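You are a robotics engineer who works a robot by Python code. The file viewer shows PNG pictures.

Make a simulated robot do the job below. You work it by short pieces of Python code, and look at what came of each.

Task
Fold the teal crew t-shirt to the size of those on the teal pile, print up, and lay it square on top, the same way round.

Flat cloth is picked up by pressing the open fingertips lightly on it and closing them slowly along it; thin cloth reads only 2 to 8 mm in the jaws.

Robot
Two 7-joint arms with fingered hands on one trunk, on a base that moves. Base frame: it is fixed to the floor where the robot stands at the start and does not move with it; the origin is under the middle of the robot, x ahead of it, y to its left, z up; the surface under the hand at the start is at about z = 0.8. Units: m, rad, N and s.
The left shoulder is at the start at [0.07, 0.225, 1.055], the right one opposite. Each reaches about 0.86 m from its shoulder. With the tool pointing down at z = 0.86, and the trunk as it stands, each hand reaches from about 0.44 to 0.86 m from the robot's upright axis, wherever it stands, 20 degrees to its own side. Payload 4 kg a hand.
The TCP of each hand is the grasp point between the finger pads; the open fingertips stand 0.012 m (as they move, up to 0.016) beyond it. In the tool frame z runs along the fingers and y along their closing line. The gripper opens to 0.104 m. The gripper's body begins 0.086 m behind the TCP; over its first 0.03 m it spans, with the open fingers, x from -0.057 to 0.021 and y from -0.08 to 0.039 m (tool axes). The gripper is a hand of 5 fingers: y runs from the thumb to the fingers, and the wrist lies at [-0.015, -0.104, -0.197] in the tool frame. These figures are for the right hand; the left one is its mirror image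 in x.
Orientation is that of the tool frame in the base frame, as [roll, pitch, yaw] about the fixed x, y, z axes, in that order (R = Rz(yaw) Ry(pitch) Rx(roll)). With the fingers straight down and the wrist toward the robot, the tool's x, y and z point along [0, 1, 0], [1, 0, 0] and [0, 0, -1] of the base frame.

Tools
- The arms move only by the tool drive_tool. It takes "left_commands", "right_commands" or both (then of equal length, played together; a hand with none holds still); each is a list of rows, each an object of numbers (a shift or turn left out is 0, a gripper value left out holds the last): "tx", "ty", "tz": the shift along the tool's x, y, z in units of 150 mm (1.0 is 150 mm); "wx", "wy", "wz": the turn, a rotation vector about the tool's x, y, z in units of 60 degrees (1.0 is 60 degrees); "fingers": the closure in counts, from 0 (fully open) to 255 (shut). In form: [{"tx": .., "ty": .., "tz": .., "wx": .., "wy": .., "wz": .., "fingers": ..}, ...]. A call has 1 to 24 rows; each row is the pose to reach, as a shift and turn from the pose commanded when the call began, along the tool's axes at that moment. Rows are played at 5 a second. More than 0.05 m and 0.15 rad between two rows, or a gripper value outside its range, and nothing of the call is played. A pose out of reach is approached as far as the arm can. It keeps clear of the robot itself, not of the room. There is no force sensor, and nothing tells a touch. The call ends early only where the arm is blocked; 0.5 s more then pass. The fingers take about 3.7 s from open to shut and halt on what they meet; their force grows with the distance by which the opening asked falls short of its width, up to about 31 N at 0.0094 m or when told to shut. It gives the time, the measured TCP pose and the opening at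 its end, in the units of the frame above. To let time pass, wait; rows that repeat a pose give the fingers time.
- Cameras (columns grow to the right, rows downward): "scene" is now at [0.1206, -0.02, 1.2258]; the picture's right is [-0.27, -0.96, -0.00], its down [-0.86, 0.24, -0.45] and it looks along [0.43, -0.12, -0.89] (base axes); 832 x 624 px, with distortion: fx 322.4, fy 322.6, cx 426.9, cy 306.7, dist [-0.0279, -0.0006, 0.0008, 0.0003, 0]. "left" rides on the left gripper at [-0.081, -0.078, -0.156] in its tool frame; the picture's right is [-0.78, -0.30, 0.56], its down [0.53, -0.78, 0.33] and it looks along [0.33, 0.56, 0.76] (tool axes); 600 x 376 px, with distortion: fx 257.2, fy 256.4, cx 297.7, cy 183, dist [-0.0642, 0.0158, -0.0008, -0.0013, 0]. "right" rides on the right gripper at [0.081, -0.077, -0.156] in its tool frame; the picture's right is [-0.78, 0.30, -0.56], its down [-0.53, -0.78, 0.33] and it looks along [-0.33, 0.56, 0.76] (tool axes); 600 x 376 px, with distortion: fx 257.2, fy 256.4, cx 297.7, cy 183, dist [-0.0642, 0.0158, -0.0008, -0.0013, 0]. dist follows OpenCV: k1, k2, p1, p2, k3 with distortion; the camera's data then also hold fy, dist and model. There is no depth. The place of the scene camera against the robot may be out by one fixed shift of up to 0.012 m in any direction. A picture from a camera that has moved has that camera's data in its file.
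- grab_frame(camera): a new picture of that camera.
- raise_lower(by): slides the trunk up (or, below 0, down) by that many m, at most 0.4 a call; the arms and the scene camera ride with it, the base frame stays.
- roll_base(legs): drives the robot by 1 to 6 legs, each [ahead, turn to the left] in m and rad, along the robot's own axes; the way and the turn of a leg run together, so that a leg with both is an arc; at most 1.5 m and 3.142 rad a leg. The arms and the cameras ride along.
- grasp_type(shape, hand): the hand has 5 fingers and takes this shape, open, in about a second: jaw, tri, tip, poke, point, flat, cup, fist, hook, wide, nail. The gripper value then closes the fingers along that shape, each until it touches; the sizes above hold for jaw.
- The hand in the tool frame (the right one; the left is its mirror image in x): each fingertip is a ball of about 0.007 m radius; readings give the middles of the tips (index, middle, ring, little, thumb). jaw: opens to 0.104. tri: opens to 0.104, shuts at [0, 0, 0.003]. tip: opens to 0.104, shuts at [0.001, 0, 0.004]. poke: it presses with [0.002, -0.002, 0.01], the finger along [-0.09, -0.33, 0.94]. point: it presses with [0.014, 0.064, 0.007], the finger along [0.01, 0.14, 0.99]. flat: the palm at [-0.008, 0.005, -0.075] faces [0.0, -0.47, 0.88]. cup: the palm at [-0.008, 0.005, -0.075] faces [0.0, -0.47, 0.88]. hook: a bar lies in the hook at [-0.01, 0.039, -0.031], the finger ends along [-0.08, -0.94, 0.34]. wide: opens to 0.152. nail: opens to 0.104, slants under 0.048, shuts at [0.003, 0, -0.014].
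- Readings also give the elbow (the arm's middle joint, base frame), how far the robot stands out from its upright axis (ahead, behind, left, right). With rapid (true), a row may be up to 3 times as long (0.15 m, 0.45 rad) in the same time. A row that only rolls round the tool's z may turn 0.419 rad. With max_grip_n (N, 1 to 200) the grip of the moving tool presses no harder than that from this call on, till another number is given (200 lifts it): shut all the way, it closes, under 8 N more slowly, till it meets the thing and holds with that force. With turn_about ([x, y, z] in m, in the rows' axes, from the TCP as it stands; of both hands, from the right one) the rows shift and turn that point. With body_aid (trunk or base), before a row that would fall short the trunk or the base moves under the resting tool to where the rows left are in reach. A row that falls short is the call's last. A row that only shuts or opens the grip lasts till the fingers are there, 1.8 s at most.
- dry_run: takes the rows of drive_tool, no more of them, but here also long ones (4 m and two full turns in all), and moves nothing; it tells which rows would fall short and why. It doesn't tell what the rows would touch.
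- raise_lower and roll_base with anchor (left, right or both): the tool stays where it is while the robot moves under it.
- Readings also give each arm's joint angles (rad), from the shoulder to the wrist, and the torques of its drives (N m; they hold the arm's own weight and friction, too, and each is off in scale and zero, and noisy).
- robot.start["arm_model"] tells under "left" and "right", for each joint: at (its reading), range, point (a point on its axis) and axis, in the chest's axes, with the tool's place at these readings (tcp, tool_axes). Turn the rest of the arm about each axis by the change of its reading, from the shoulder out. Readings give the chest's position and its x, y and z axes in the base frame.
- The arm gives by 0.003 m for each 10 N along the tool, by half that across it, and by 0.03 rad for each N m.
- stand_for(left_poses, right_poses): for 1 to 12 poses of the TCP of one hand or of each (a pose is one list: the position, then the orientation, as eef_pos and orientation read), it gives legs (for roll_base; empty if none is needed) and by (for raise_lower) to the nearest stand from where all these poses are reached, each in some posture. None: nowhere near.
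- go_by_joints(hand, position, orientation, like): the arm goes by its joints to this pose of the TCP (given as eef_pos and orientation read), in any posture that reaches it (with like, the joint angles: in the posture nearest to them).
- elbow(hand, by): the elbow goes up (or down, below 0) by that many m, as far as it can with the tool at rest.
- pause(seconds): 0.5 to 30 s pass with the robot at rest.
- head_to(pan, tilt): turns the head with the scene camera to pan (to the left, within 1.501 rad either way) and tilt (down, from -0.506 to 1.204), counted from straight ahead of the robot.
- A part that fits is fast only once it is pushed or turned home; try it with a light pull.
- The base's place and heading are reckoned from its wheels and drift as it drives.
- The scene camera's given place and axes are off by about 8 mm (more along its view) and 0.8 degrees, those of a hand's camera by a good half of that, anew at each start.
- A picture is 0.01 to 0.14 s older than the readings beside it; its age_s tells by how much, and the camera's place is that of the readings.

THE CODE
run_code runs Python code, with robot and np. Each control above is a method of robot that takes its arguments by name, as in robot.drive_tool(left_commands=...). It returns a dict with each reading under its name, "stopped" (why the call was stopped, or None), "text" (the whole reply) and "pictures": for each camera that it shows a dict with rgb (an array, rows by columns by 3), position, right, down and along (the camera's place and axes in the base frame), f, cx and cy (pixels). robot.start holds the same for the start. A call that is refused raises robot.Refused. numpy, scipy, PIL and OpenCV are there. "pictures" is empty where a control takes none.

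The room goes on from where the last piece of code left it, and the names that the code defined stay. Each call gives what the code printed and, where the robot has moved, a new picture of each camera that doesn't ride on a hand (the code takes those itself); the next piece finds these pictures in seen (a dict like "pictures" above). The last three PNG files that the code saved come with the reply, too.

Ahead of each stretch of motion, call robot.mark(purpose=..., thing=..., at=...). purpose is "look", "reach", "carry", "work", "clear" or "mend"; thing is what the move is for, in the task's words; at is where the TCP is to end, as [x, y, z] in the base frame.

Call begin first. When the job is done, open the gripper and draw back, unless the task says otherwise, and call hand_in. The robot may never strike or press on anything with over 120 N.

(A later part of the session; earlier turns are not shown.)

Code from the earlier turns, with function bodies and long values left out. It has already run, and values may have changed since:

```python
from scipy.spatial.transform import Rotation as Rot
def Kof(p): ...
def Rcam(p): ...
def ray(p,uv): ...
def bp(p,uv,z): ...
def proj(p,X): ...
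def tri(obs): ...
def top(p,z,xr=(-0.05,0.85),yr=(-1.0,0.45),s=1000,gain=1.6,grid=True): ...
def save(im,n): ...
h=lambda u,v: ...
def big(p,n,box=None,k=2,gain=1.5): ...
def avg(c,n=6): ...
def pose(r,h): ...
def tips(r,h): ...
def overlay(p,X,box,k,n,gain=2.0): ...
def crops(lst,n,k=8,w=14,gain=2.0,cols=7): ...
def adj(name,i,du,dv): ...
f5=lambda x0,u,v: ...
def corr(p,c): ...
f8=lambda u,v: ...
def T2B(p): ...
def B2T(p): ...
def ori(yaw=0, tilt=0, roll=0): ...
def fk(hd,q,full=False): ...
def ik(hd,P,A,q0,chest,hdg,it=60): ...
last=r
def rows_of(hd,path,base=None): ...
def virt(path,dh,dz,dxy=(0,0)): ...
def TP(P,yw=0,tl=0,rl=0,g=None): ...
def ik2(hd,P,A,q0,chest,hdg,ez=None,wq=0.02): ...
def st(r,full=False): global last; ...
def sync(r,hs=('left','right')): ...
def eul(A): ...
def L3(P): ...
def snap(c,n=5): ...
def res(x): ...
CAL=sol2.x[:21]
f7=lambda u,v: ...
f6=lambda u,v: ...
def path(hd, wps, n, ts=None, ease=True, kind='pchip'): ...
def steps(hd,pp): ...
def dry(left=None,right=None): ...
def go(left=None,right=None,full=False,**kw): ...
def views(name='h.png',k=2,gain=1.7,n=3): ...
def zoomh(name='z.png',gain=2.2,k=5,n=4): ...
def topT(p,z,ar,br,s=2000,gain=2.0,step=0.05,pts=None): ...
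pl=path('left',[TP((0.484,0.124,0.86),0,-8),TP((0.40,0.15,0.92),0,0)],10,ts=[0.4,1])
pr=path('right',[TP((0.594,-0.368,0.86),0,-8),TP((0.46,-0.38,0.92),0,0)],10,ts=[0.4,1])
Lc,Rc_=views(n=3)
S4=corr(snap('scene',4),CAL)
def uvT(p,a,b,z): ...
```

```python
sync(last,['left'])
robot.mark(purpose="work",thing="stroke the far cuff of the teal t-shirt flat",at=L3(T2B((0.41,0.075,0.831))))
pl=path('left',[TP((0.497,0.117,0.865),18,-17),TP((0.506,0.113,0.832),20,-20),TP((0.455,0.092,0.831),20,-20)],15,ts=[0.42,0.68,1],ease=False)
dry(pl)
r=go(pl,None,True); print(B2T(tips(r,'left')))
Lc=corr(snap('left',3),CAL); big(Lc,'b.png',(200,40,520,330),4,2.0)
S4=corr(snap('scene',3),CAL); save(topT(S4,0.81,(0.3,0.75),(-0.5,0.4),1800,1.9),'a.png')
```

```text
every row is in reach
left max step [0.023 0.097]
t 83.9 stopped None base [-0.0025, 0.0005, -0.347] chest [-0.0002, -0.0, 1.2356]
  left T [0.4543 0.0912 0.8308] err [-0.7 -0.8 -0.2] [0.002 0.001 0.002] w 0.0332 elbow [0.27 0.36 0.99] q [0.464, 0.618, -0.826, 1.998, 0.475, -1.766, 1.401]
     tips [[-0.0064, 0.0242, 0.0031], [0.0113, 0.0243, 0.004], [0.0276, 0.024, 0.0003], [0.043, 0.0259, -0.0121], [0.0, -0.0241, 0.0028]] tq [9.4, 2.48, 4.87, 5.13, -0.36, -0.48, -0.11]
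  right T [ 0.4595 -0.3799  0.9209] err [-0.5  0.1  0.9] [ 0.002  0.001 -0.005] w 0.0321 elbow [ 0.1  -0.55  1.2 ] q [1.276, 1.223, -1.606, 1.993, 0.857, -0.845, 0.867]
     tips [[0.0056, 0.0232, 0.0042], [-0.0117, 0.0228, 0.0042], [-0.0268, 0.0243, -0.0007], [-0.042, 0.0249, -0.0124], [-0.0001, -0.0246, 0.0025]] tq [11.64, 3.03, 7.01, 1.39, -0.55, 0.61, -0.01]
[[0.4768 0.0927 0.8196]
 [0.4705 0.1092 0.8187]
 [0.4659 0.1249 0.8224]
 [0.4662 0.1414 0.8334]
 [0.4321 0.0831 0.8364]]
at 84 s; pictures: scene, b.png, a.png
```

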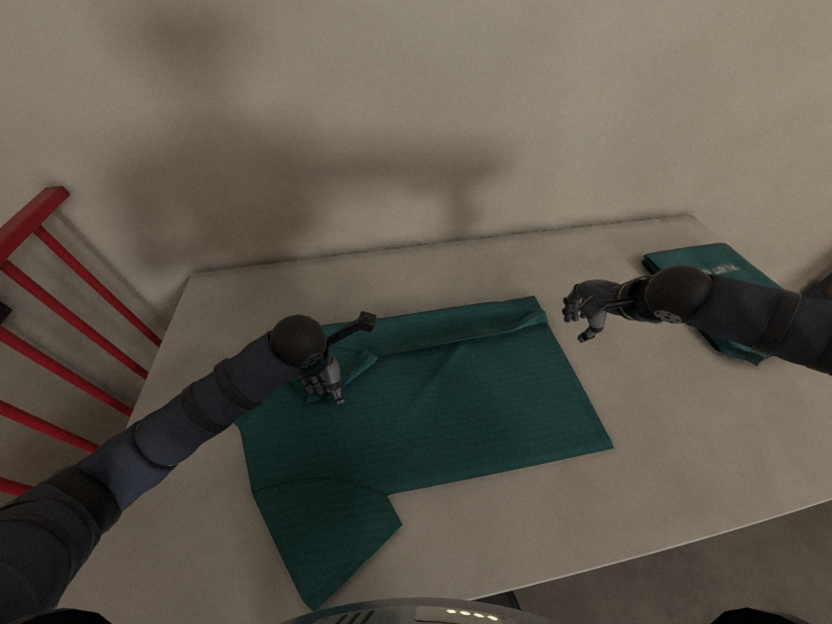

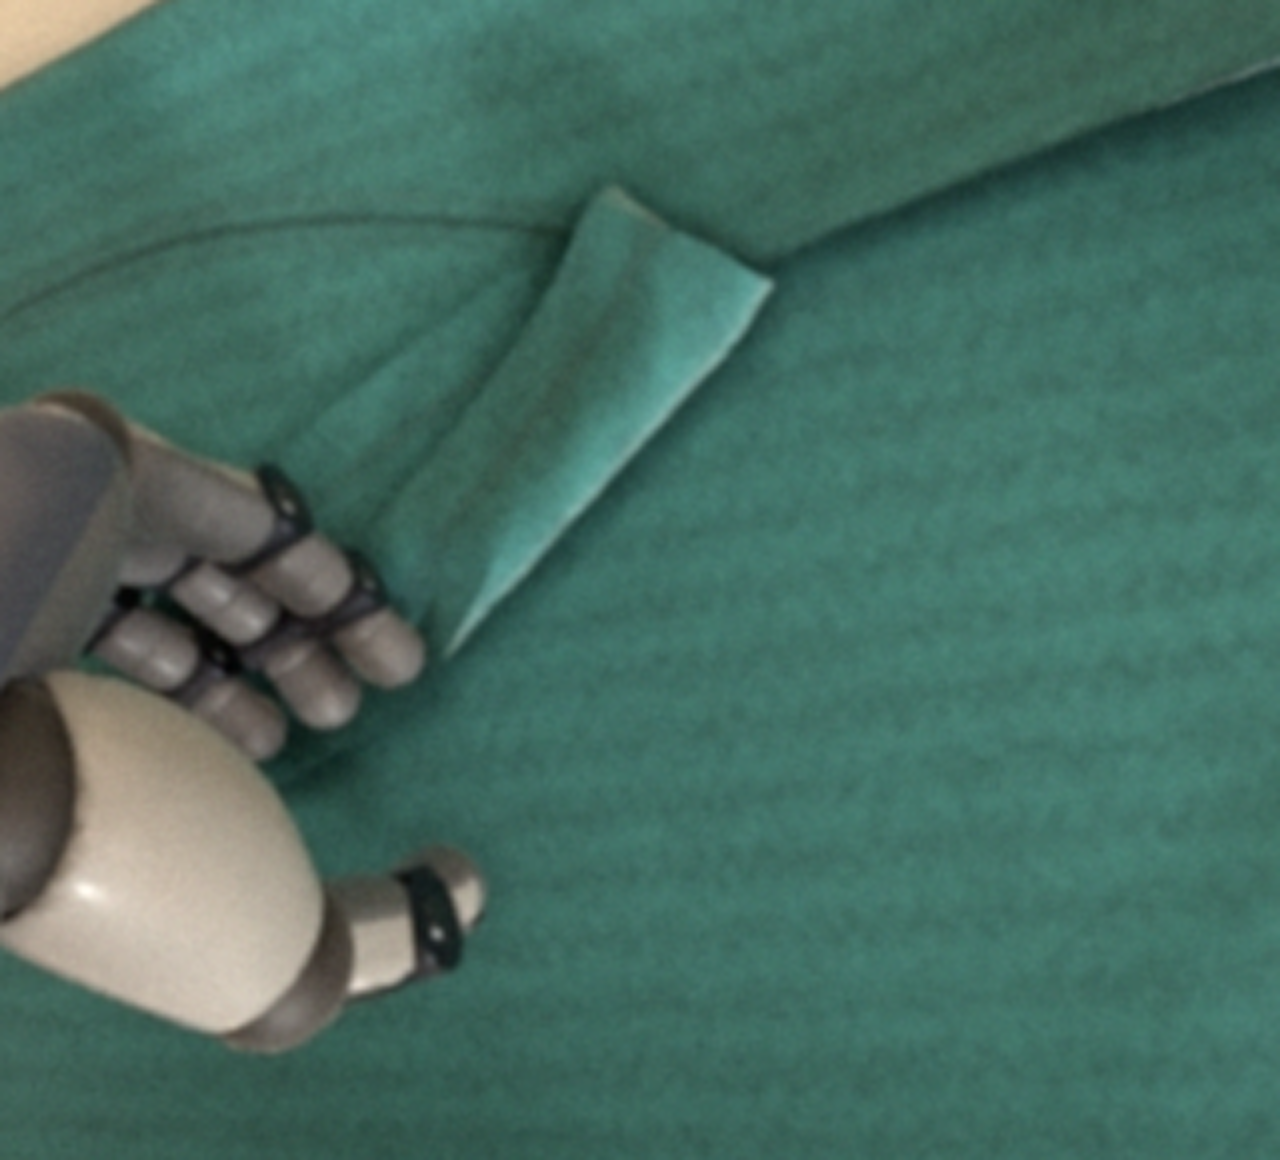

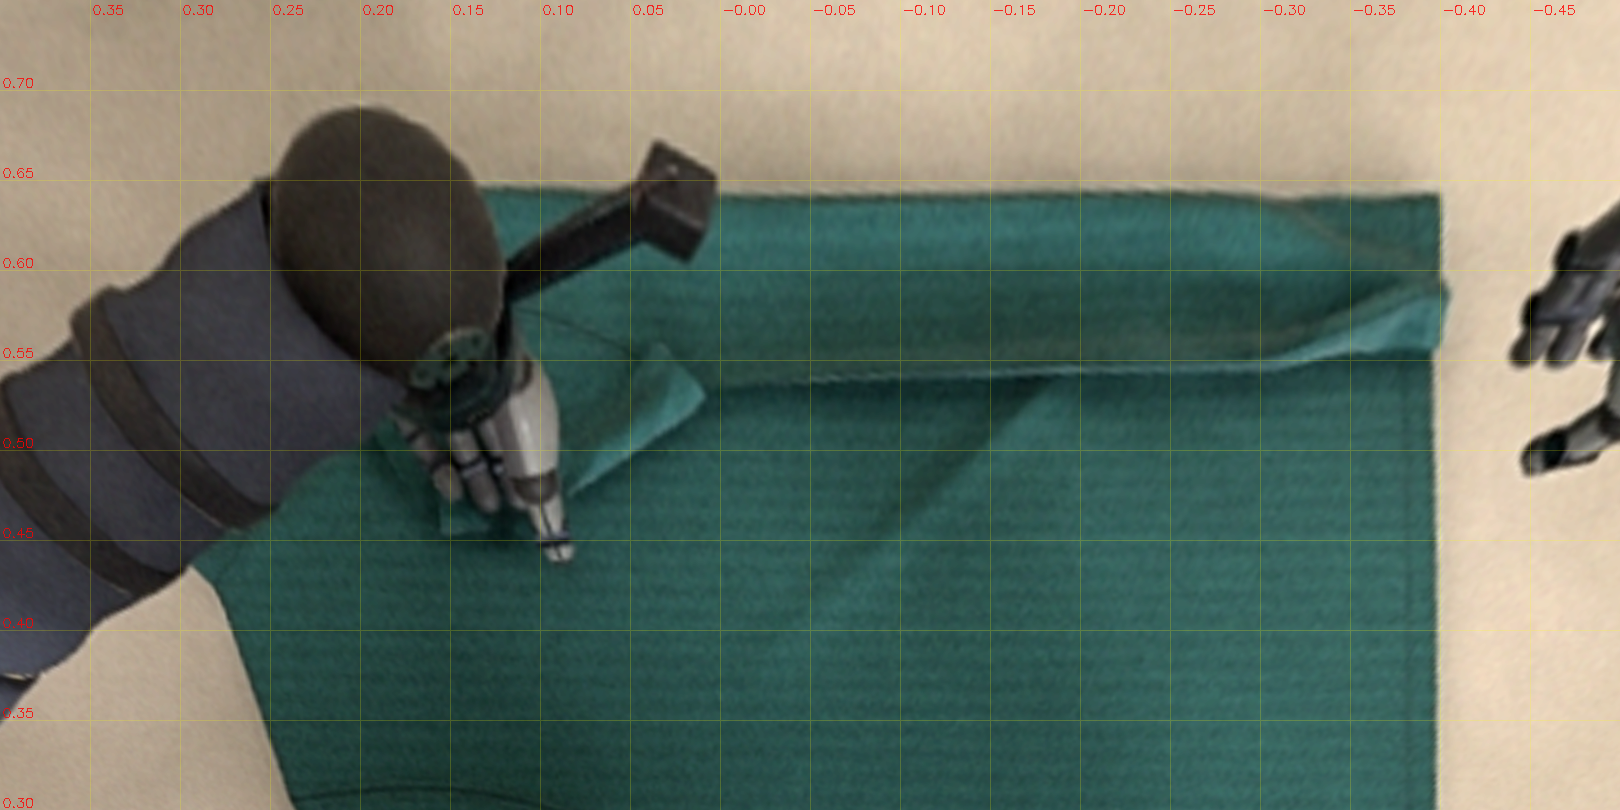

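```python
pl=path('left',[TP((0.405,0.071,0.830),20,-20),TP((0.385,0.075,0.875),14,-14)],10,ts=[0.55,1],ease=False)
dry(pl)
r=go(pl,None)
Lc=corr(snap('left',3),CAL); big(Lc,'b.png',(200,40,520,330),4,2.0)
S4=corr(snap('scene',3),CAL); save(topT(S4,0.81,(0.3,0.75),(-0.5,0.4),1800,1.9),'a.png')
```

```text
every row is in reach
left max step [0.015 0.048]
t 86.3 stopped None base [-0.0025, 0.0005, -0.347] chest [0.0002, -0.0001, 1.2349]
  left T [0.3851 0.0741 0.8753] err [ 0.1 -0.9  0.3] [-0.002  0.    -0.002] w 0.0332 elbow [0.27 0.36 0.99] q [0.445, 0.621, -0.934, 2.313, 0.356, -1.95, 1.487]
  right T [ 0.4598 -0.3799  0.9208] err [-0.2  0.1  0.8] [ 0.002  0.001 -0.005] w 0.0321 elbow [ 0.1  -0.55  1.2 ] q [1.278, 1.223, -1.606, 1.993, 0.859, -0.846, 0.866]
at 86 s; pictures: scene, b.png, a.png
```

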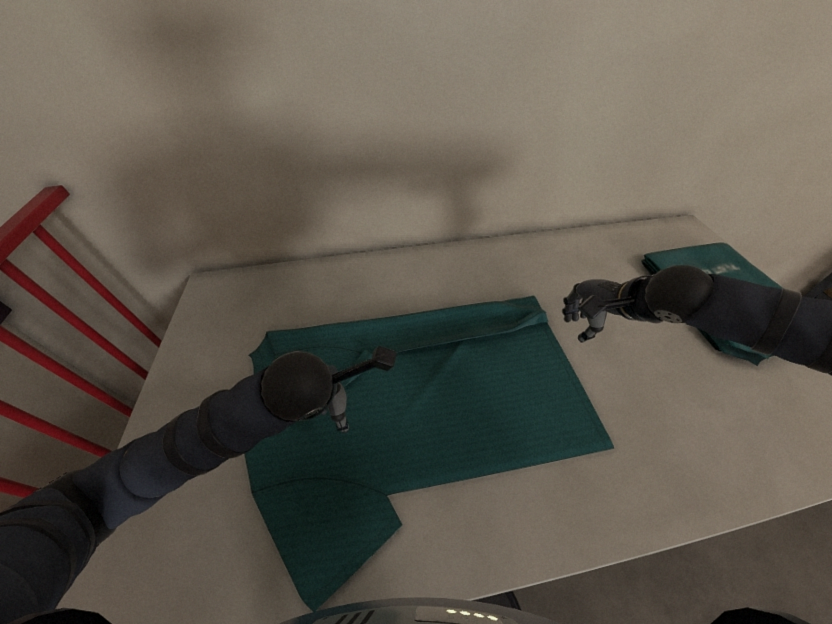

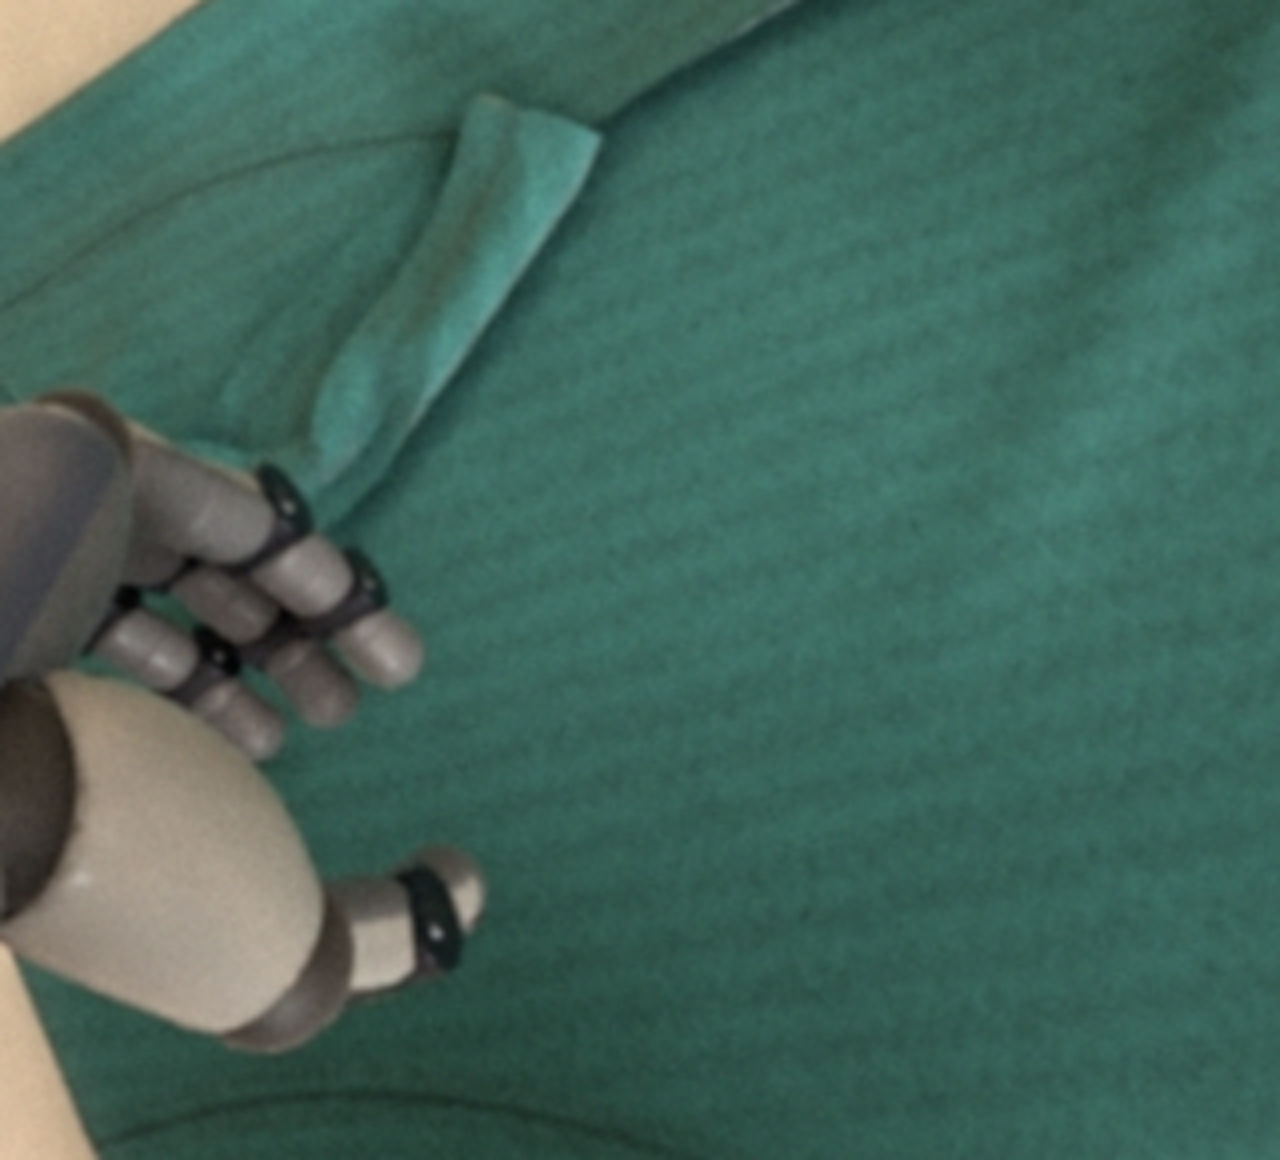

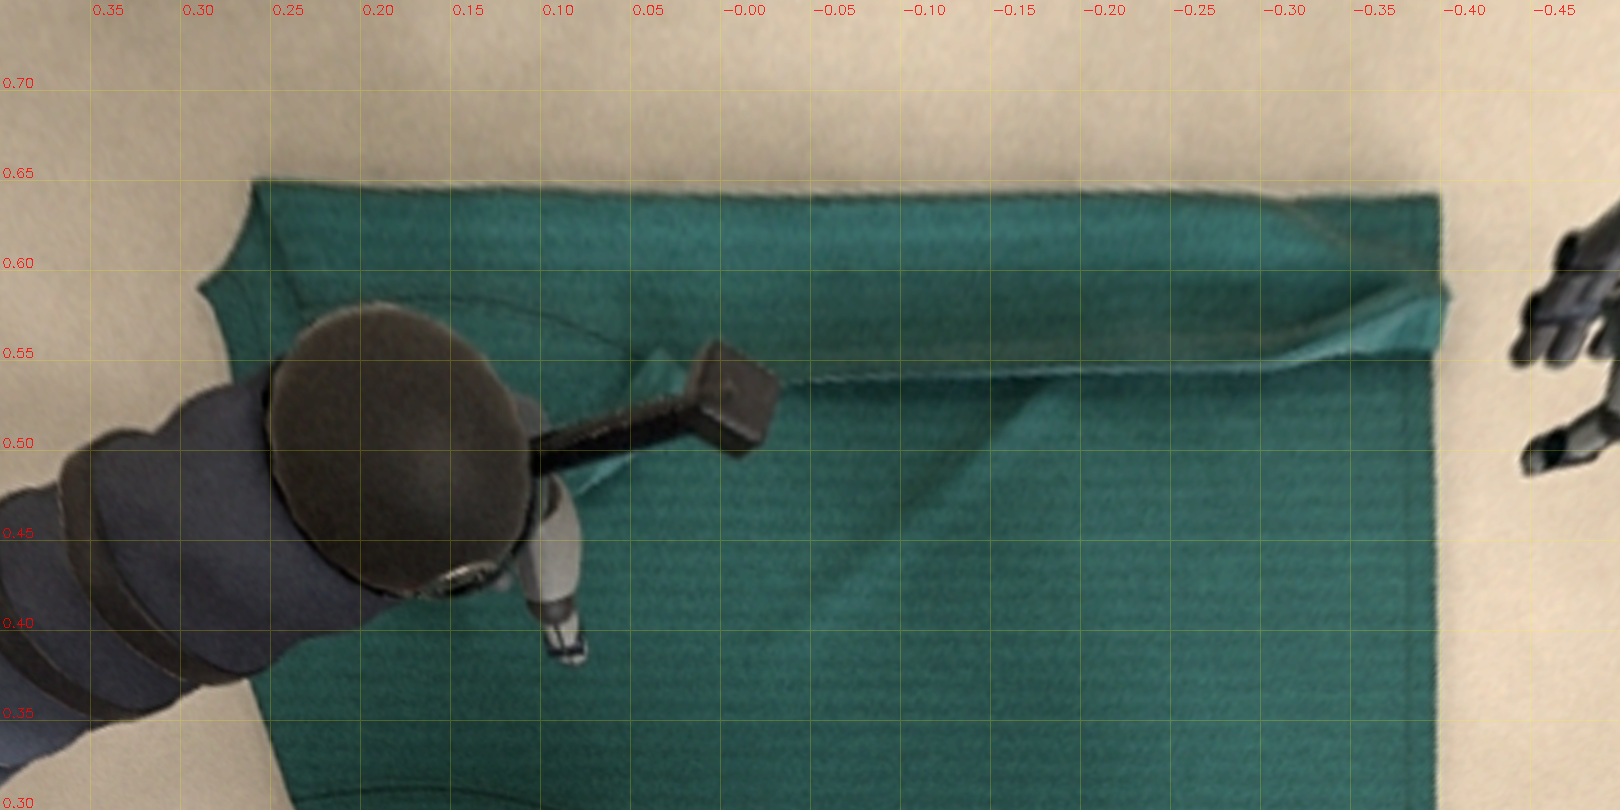

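```python
def virt2(path,newpose,dz):
    # poses as the arm would see them if the base stood at newpose=(x,y,heading)
    x,y,hh=last['robot x, y, heading']; Rz=Rot.from_euler('z',hh-newpose[2]).as_matrix()
    return [(np.array([x,y,0])+Rz@(np.array(it[0])-[newpose[0],newpose[1],0])-[0,0,dz],Rz@it[1]) for it in path]
def after(legs,p0=None):
    x,y,hh=p0 or last['robot x, y, heading']
    for d,t in legs:
        if abs(t)<1e-6: x+=d*np.cos(hh); y+=d*np.sin(hh)
        else: x+=d/t*(np.sin(hh+t)-np.sin(hh)); y+=-d/t*(np.cos(hh+t)-np.cos(hh))
        hh+=t
    return (x,y,hh)
def vdry(left,right,np_,dz):
    kw={hd+'_commands':rows_of(hd,virt2(pp,np_,dz)) for hd,pp in (('left',left),('right',right)) if pp}
    d=robot.dry_run(**kw); print('\n'.join(l[:330] for l in d['text'].split('\n') if 'fingertips' not in l))
pl=[TP((0.165,0.125,0.86),5),TP((0.165,0.125,0.81),5),TP((0.25,0.125,0.91),3,-3),TP((0.39,0.125,0.96),0,-8),TP((0.50,0.125,0.91),0,-15),TP((0.565,0.125,0.835),0,-22),TP((0.60,0.125,0.87),0,-12)]
pr=[TP((0.288,-0.378,0.86)),TP((0.288,-0.378,0.81)),TP((0.33,-0.38,0.865),0,-8),TP((0.385,-0.38,0.88),0,-18),TP((0.435,-0.38,0.83),0,-38),TP((0.47,-0.38,0.87),0,-25)]
pr.append(pr[-1])
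for D,t,dz in ((0.12,0,0),(0.15,0,0),(0.12,0.1,0.0),(0.15,0.0,-0.06),(0.18,0,-0.06)):
    np_=after([(-D,t)]); print('--',D,t,dz,B2T([*np_[:2],0])); vdry(pl,pr,np_,dz)
```

```text
-- 0.12 0 0 [-0.1207  0.0209  0.    ]
left hand would fall short: row 1, 3 (row 1: joint 4 at its end (1 is at the shoulder); short by 0.042 m and 0.122 rad; another posture of the arm reaches the last pose; with body_aid the robot looks for a place from which the rows are in reach)
-- 0.15 0 0 [-0.1503  0.0261  0.    ]
left hand would fall short: row 1 (row 1: joint 4 at its end (1 is at the shoulder); short by 0.014 m and 0.052 rad; another posture of the arm reaches the last pose; with body_aid the robot looks for a place from which the rows are in reach)
right hand would fall short: row 5 (row 5: the arm is stretched; short by 0.004 m and 0.017 rad; another posture of the arm reaches the last pose; with body_aid the robot looks for a place from which the rows are in reach)
-- 0.12 0.1 0.0 [-0.1216  0.015   0.    ]
left hand would fall short: row 1 (row 1: joint 4 at its end (1 is at the shoulder); short by 0.022 m and 0.087 rad; another posture of the arm reaches the last pose; with body_aid the robot looks for a place from which the rows are in reach)
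-- 0.15 0.0 -0.06 [-0.1503  0.0261  0.    ]
left hand would fall short: row 1, 2, 3 (row 1: joint 4, 6 at its end (1 is at the shoulder); short by 0.044 m and 0.14 rad; another posture of the arm reaches the last pose; with body_aid the robot looks for a place from which the rows are in reach)
-- 0.18 0 -0.06 [-0.1798  0.0314  0.    ]
left hand would fall short: row 1 (row 1: joint 4, 6 at its end (1 is at the shoulder); short by 0.023 m and 0.105 rad; another posture of the arm reaches the last pose; with body_aid the robot looks for a place from which the rows are in reach)
right hand would fall short: row 5, 6 (row 5: the arm is stretched; short by 0.012 m and 0.052 rad; another posture of the arm reaches the last pose; with body_aid the robot looks for a place from which the rows are in reach)
at 86 s; pictures: scene
```

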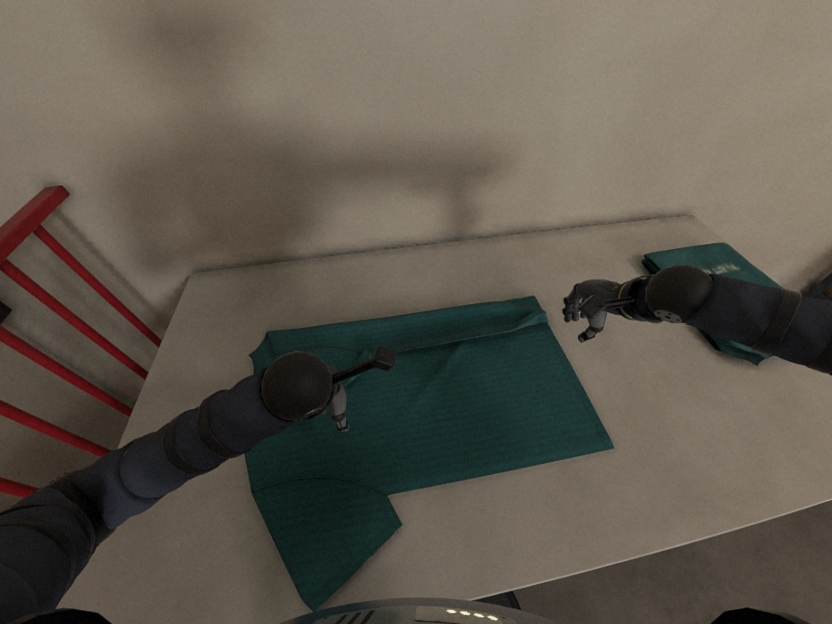

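```python
pl[0]=TP((0.165,0.125,0.845),5)
for D,t,dz in ((0.14,0.1,0.0),(0.14,0.1,0.03),(0.135,0.17,0.0),(0.15,0.08,0.02)):
    np_=after([(-D,t)]); print('--',D,t,dz,B2T([*np_[:2],0])); vdry(pl,pr,np_,dz)
```

```text
-- 0.14 0.1 0.0 [-0.1414  0.0175  0.    ]
every row is in reach
-- 0.14 0.1 0.03 [-0.1414  0.0175  0.    ]
every row is in reach
-- 0.135 0.17 0.0 [-0.1368  0.0121  0.    ]
every row is in reach
-- 0.15 0.08 0.02 [-0.1511  0.0202  0.    ]
every row is in reach
at 86 s; pictures: scene
```

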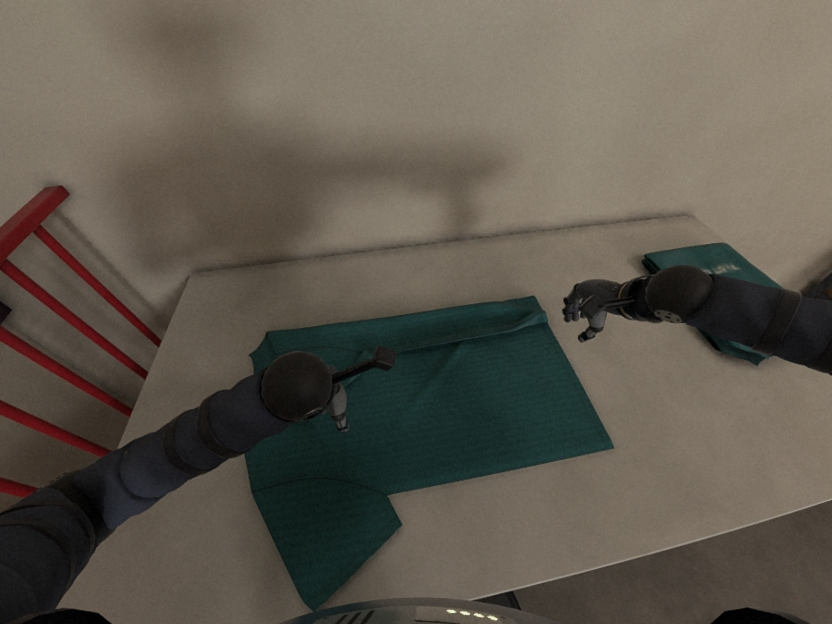

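```python
robot.mark(purpose="reach",thing="near sleeve and near hem corner of the teal t-shirt",at=L3(T2B((0.165,0.125,0.845))))
r=robot.roll_base(legs=[[-0.14,0.1]]); sync(r); st(r)
S5=corr(snap('scene',6),CAL); save(topT(S5,0.8025,(0.05,0.75),(-0.5,0.4),1700,1.9),'a.png')
save(topT(S5,0.835,(0.3,0.8),(-1.1,-0.65),2200,1.9),'b.png')
Lc,Rc_=views(n=3)
```

```text
t 88.0 stopped None base [-0.1298, 0.0391, -0.246] chest [-0.1321, 0.0404, 1.235]
  left T [0.2385 0.1308 0.8758] err [0. 0. 0.] [0. 0. 0.] w 0.0332 elbow [0.09 0.41 0.99] q [0.443, 0.623, -0.93, 2.313, 0.36, -1.95, 1.485]
  right T [ 0.3595 -0.3135  0.9215] err [0. 0. 0.] [0. 0. 0.] w 0.0321 elbow [ 0.02 -0.52  1.2 ] q [1.276, 1.222, -1.604, 1.993, 0.857, -0.846, 0.867]
at 88 s; pictures: scene, a.png, b.png, h.png
```

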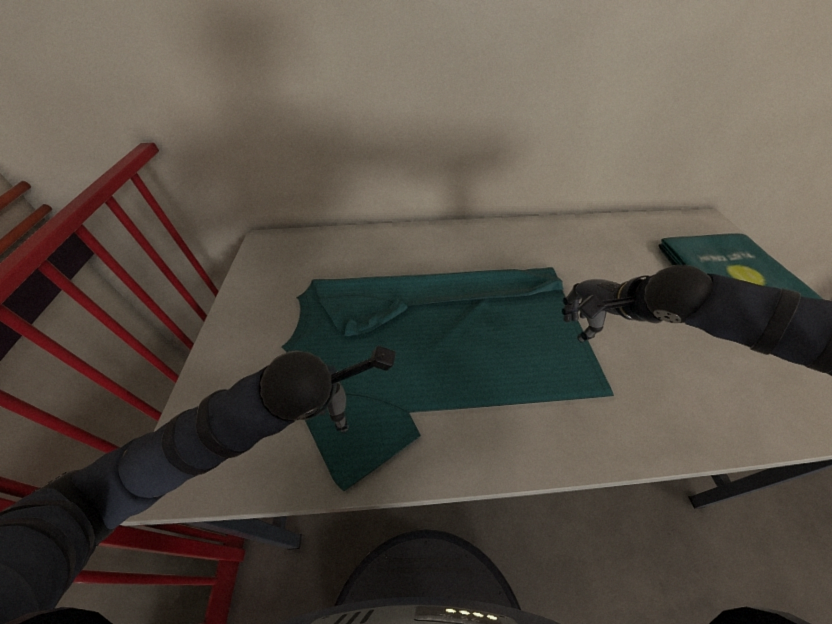

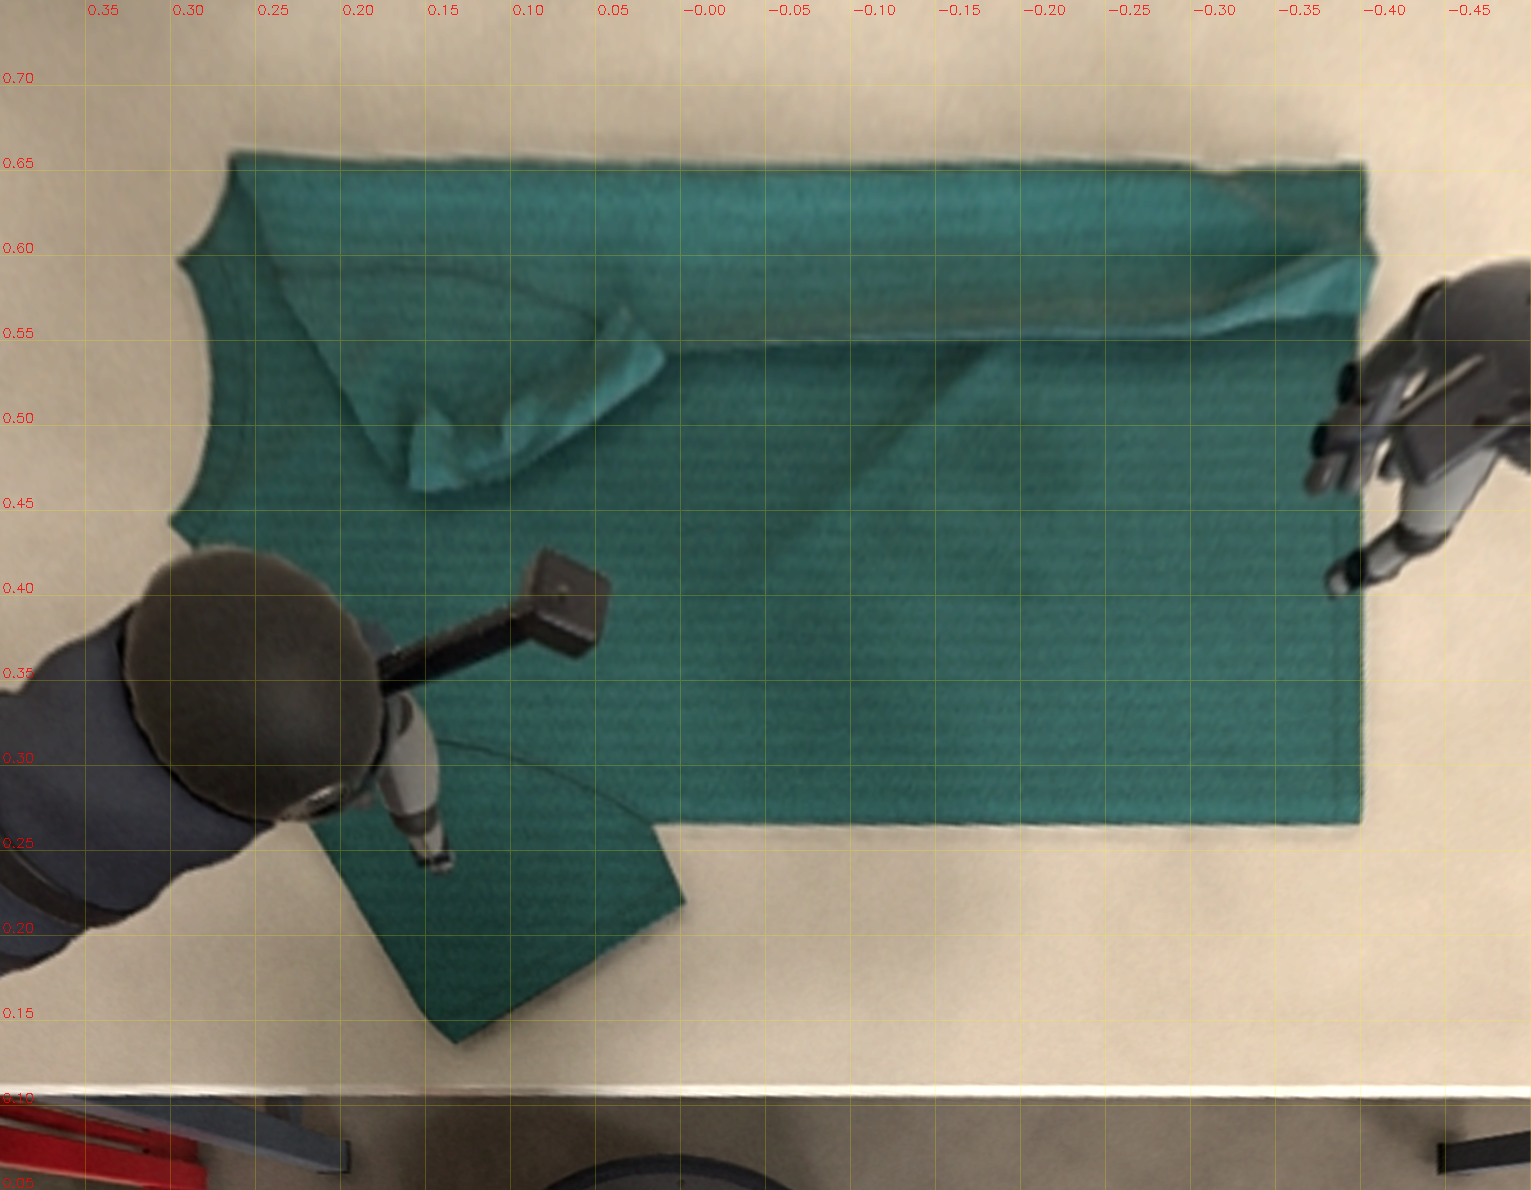

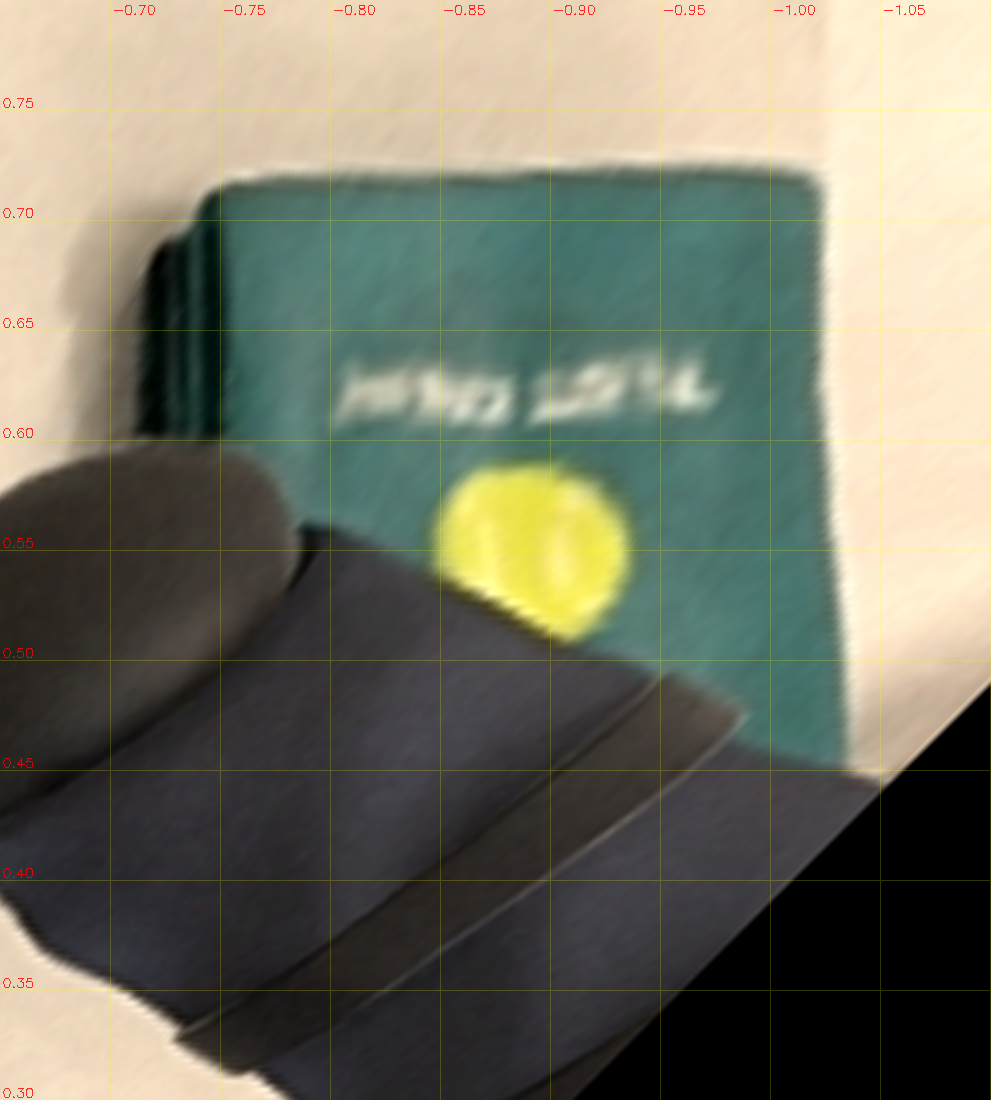

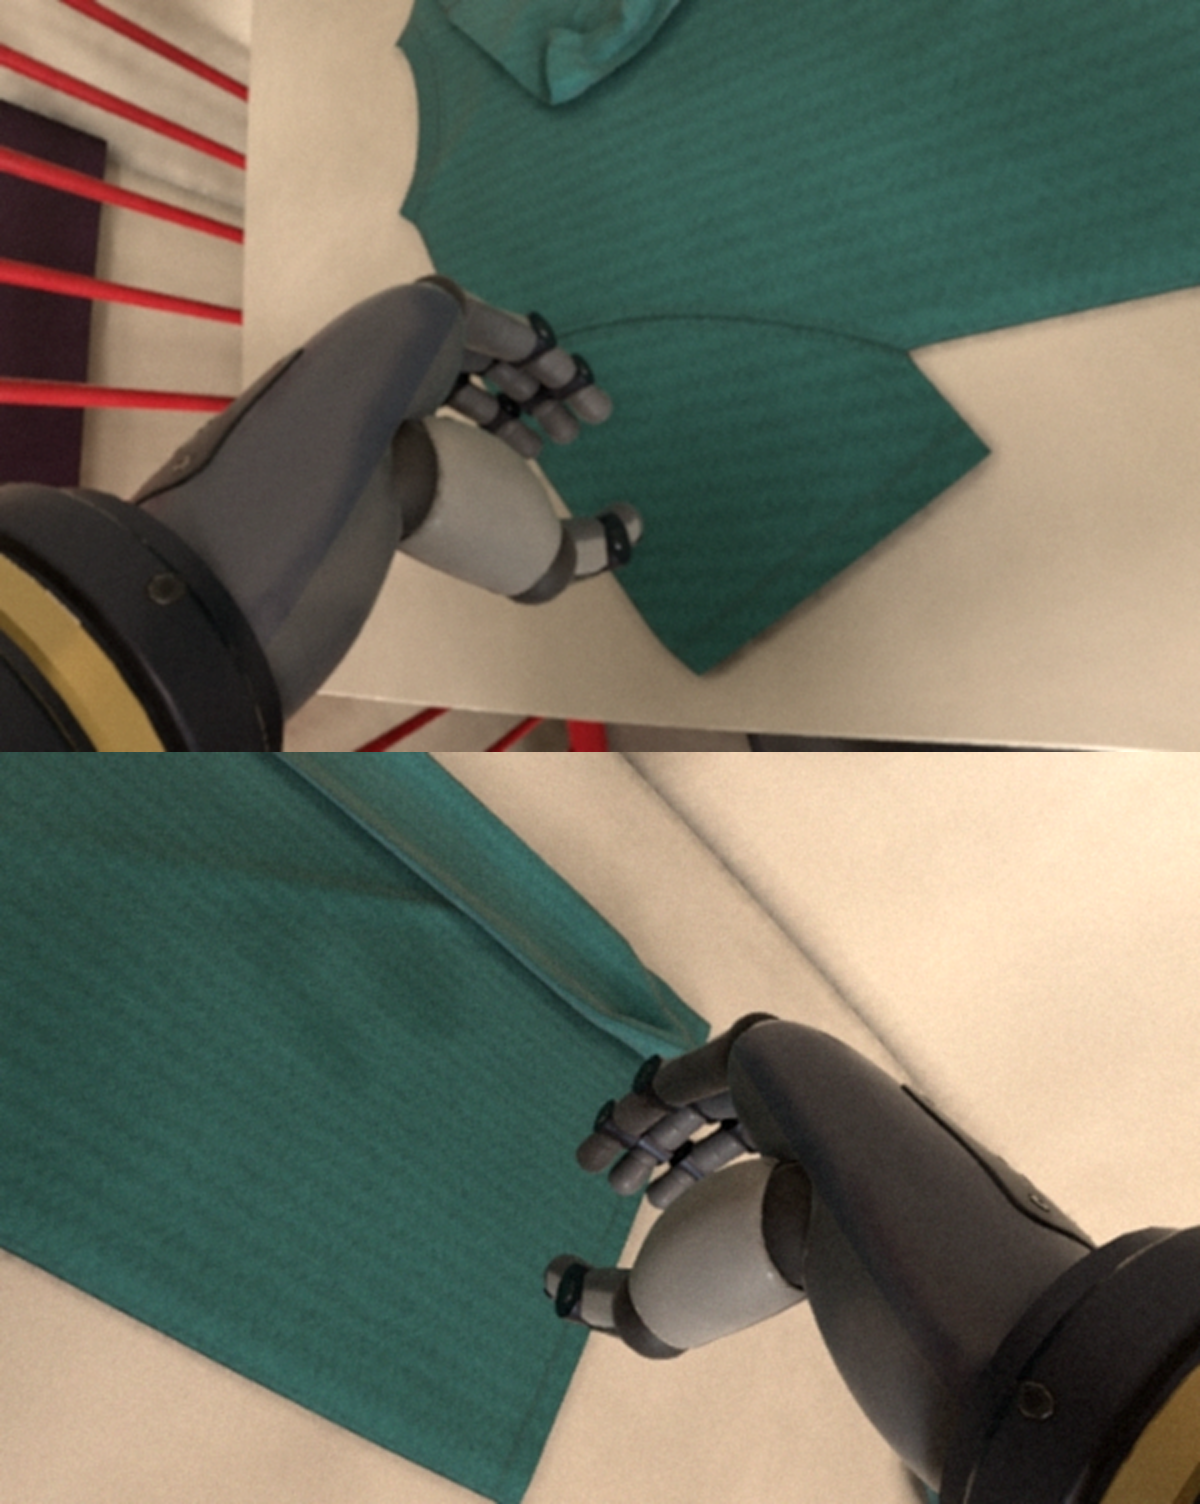

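```python
print('tip',B2T(bp(Lc,h(701,676),0.803)[0]),'low',B2T(bp(Lc,h(991,452),0.803)[0]),'armpit',B2T(bp(Lc,h(909,351),0.8025)[0]))
print('hem',B2T(bp(Rc_,[h(518,753),h(0,497),h(590,580)],0.8025)))
print('feet',B2T(bp(S5,[(693,505),(300,548),(245,550),(428,532)],0.02)))
robot.mark(purpose="reach",thing="near sleeve and near hem corner of the teal t-shirt",at=L3(T2B((0.168,0.130,0.8095))))
pl=path('left',[TP((0.172,0.130,0.838),6,-1,g=180),TP((0.168,0.130,0.8095),5,0.3,g=180)],11,ts=[0.6,1])
pr=path('right',[TP((0.296,-0.376,0.842),0,0,g=180),TP((0.2935,-0.378,0.8095),0,0.3,g=180)],11,ts=[0.6,1])
dry(pl,pr)
```

```text
tip [0.1373 0.1306 0.803 ] low [ 0.2192 -0.0031  0.803 ] armpit [0.265  0.0149 0.8025]
hem [[ 0.268  -0.4007  0.8025]
 [ 0.2652 -0.1602  0.8025]
 [ 0.3604 -0.4019  0.8025]]
feet [[ 0.1373 -1.0153  0.02  ]
 [ 0.1294  0.445   0.02  ]
 [ 0.1353  0.6396  0.02  ]
 [ 0.1445 -0.0083  0.02  ]]
every row is in reach
left max step [0.015 0.067]
right max step [0.023 0.021]
at 88 s; pictures: scene
```

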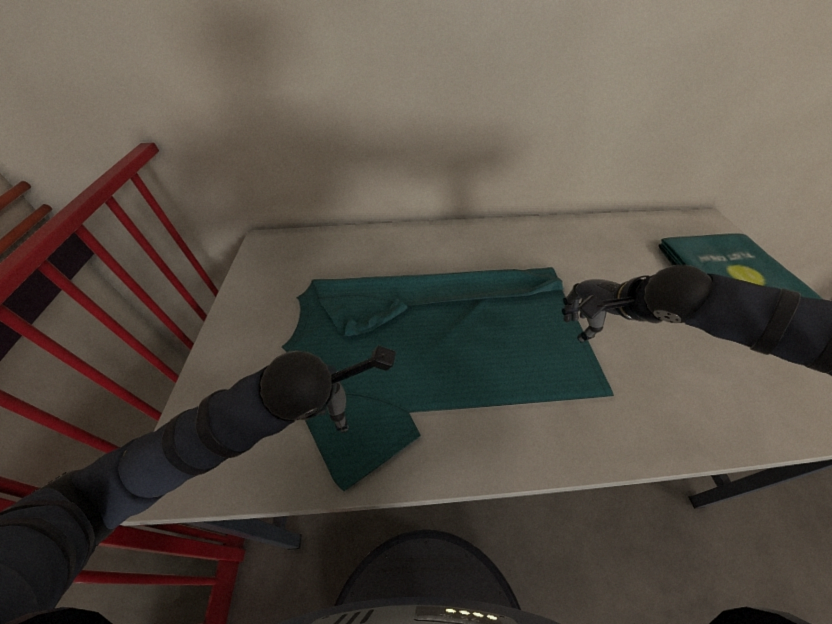

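```python
r=go(pl,pr,True)
print(B2T(tips(r,'left')),B2T(tips(r,'right')))
zoomh('z1.png',n=2)
```

```text
t 90.5 stopped None base [-0.1297, 0.0391, -0.246] chest [-0.1321, 0.0405, 1.2355]
  left T [0.1692 0.1298 0.8136] err [ 1.2 -0.2  4.1] [-0.005 -0.003  0.003] w 0.0325 elbow [0.03 0.44 0.99] q [0.251, 0.763, -1.325, 2.395, -0.237, -1.669, 1.518]
     tips [[-0.0056, 0.0212, 0.004], [0.0108, 0.0216, 0.0022], [0.0272, 0.0224, -0.0004], [0.0426, 0.025, -0.012], [0.0, -0.0226, 0.0031]] tq [1.32, 3.93, 1.46, 3.98, 0.33, -0.43, -0.23]
  right T [ 0.2954 -0.3776  0.8135] err [1.9 0.4 4. ] [ 0.004 -0.002 -0.001] w 0.0313 elbow [-0.03 -0.53  1.18] q [0.977, 1.339, -1.66, 1.93, 0.445, -0.583, 1.169]
     tips [[0.0063, 0.0218, 0.0043], [-0.0113, 0.0218, 0.0043], [-0.0267, 0.0227, 0.0003], [-0.042, 0.0249, -0.0124], [-0.0006, -0.0232, 0.003]] tq [5.48, 5.14, 3.1, 1.27, 0.07, 0.08, -0.03]
[[0.1909 0.1262 0.8098]
 [0.1898 0.1425 0.8115]
 [0.1891 0.1589 0.8141]
 [0.1902 0.1746 0.8256]
 [0.1468 0.1278 0.8103]] [[ 0.3172 -0.3712  0.8094]
 [ 0.3172 -0.3888  0.8093]
 [ 0.3181 -0.4043  0.8132]
 [ 0.3202 -0.4196  0.8259]
 [ 0.2722 -0.3781  0.8103]]
at 90 s; pictures: scene, z1.png
```

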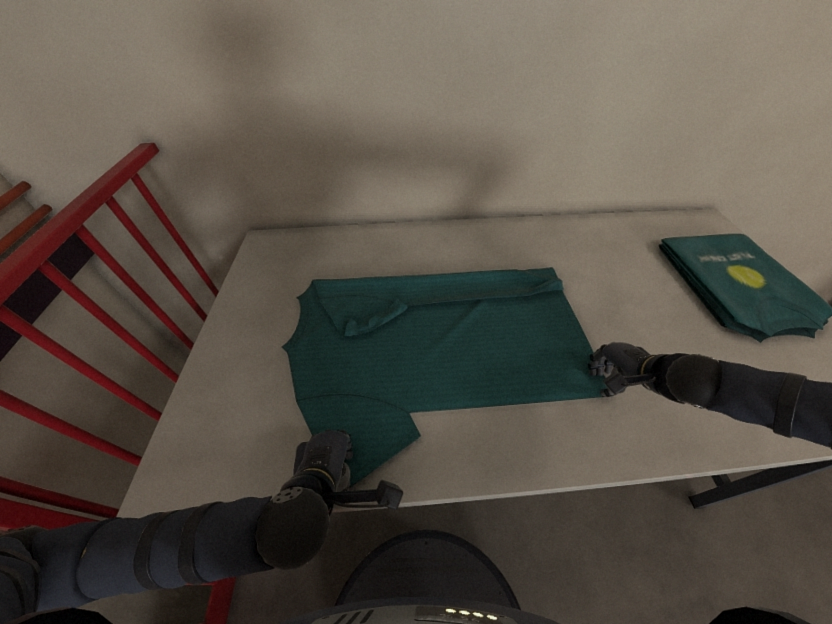

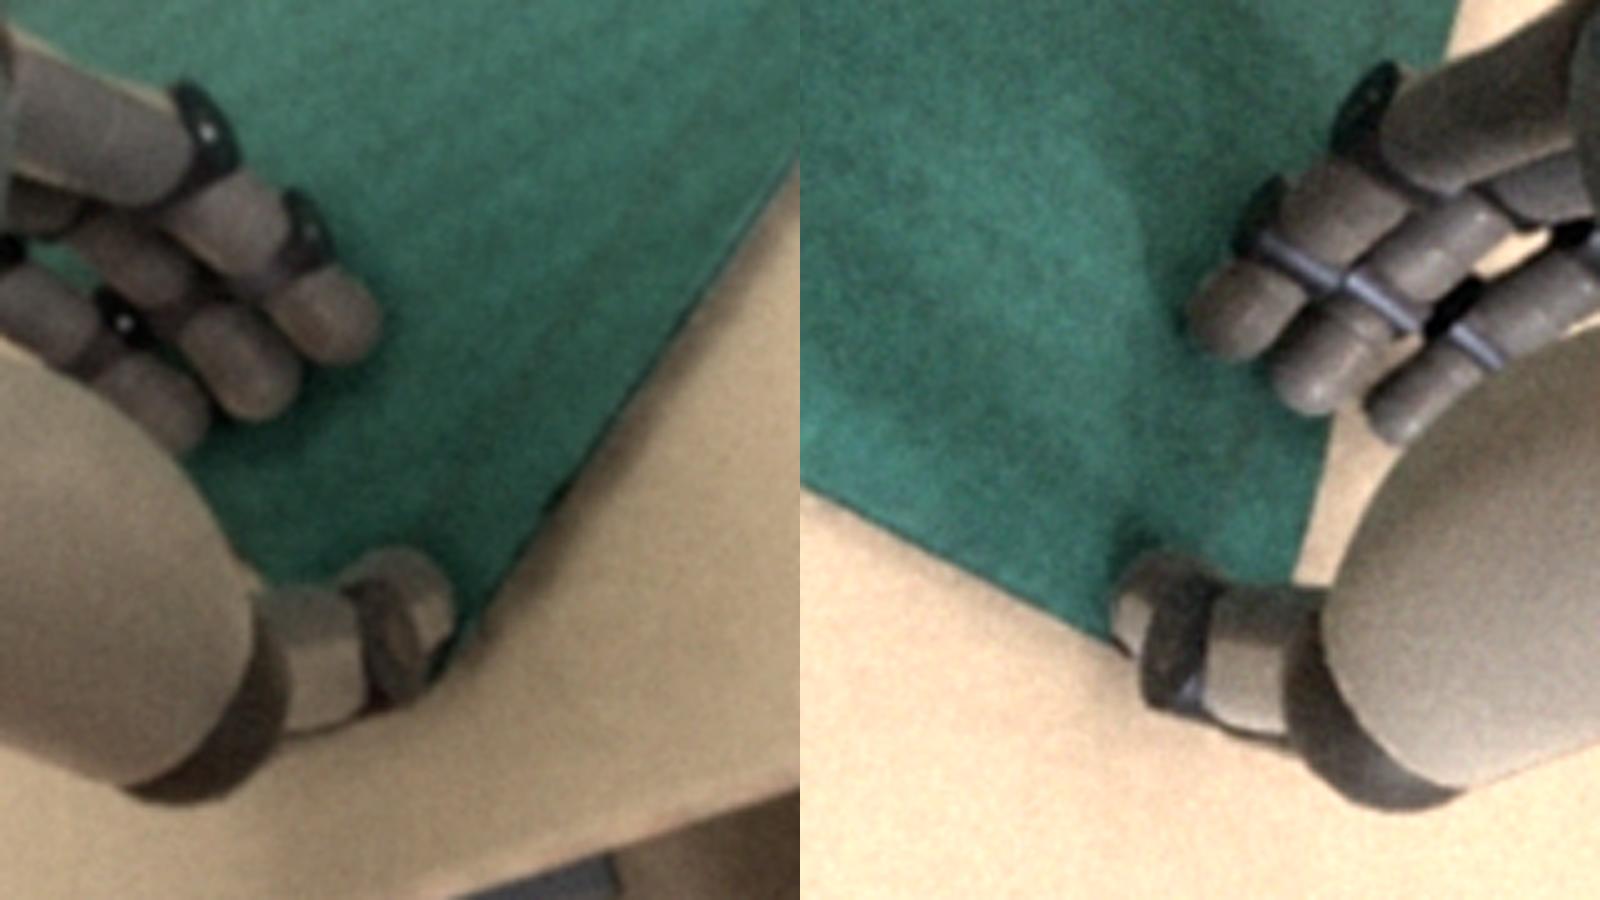

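```python
pl=path('left',[TP((0.174,0.1305,0.8095),5,0.8,g=250)],10,ease=False)
pr=path('right',[TP((0.2995,-0.378,0.8095),0,0.8,g=250)],10,ease=False)
r=go(pl,pr,True)
print(B2T(tips(r,'left')),B2T(tips(r,'right')))
zoomh('z1.png',n=2)
```

```text
t 92.9 stopped None base [-0.1297, 0.0391, -0.246] chest [-0.1319, 0.0412, 1.235]
  left T [0.1748 0.1311 0.813 ] err [0.8 0.6 3.5] [-0.003 -0.006  0.004] w 0.0065 elbow [0.03 0.44 0.99] q [0.257, 0.761, -1.321, 2.384, -0.243, -1.665, 1.515]
     tips [[-0.0086, 0.0104, 0.0025], [0.0109, 0.0056, 0.0008], [0.0267, 0.0055, -0.0003], [0.0431, 0.0083, -0.0119], [-0.0025, -0.0011, -0.0013]] tq [2.04, 2.47, 2.08, 3.46, 0.31, -0.27, -0.21]
  right T [ 0.3007 -0.3765  0.8132] err [1.2 1.5 3.7] [-0.001 -0.006  0.002] w 0.0078 elbow [-0.02 -0.53  1.18] q [0.972, 1.33, -1.653, 1.92, 0.428, -0.579, 1.18]
     tips [[0.0021, 0.0111, 0.0032], [-0.011, 0.0104, 0.0027], [-0.0268, 0.0069, -0.0002], [-0.0429, 0.0088, -0.0119], [0.0002, -0.0013, -0.0009]] tq [6.6, 5.91, 3.29, 0.39, -0.14, -0.14, -0.12]
[[0.186  0.1235 0.8107]
 [0.1794 0.1425 0.8123]
 [0.1778 0.1582 0.8134]
 [0.1789 0.1748 0.825 ]
 [0.1739 0.1285 0.8143]] [[ 0.3118 -0.3744  0.8102]
 [ 0.3112 -0.3875  0.8107]
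 [ 0.3077 -0.4033  0.8135]
 [ 0.3094 -0.4194  0.8253]
 [ 0.2994 -0.3763  0.8141]]
at 93 s; pictures: scene, z1.png
```

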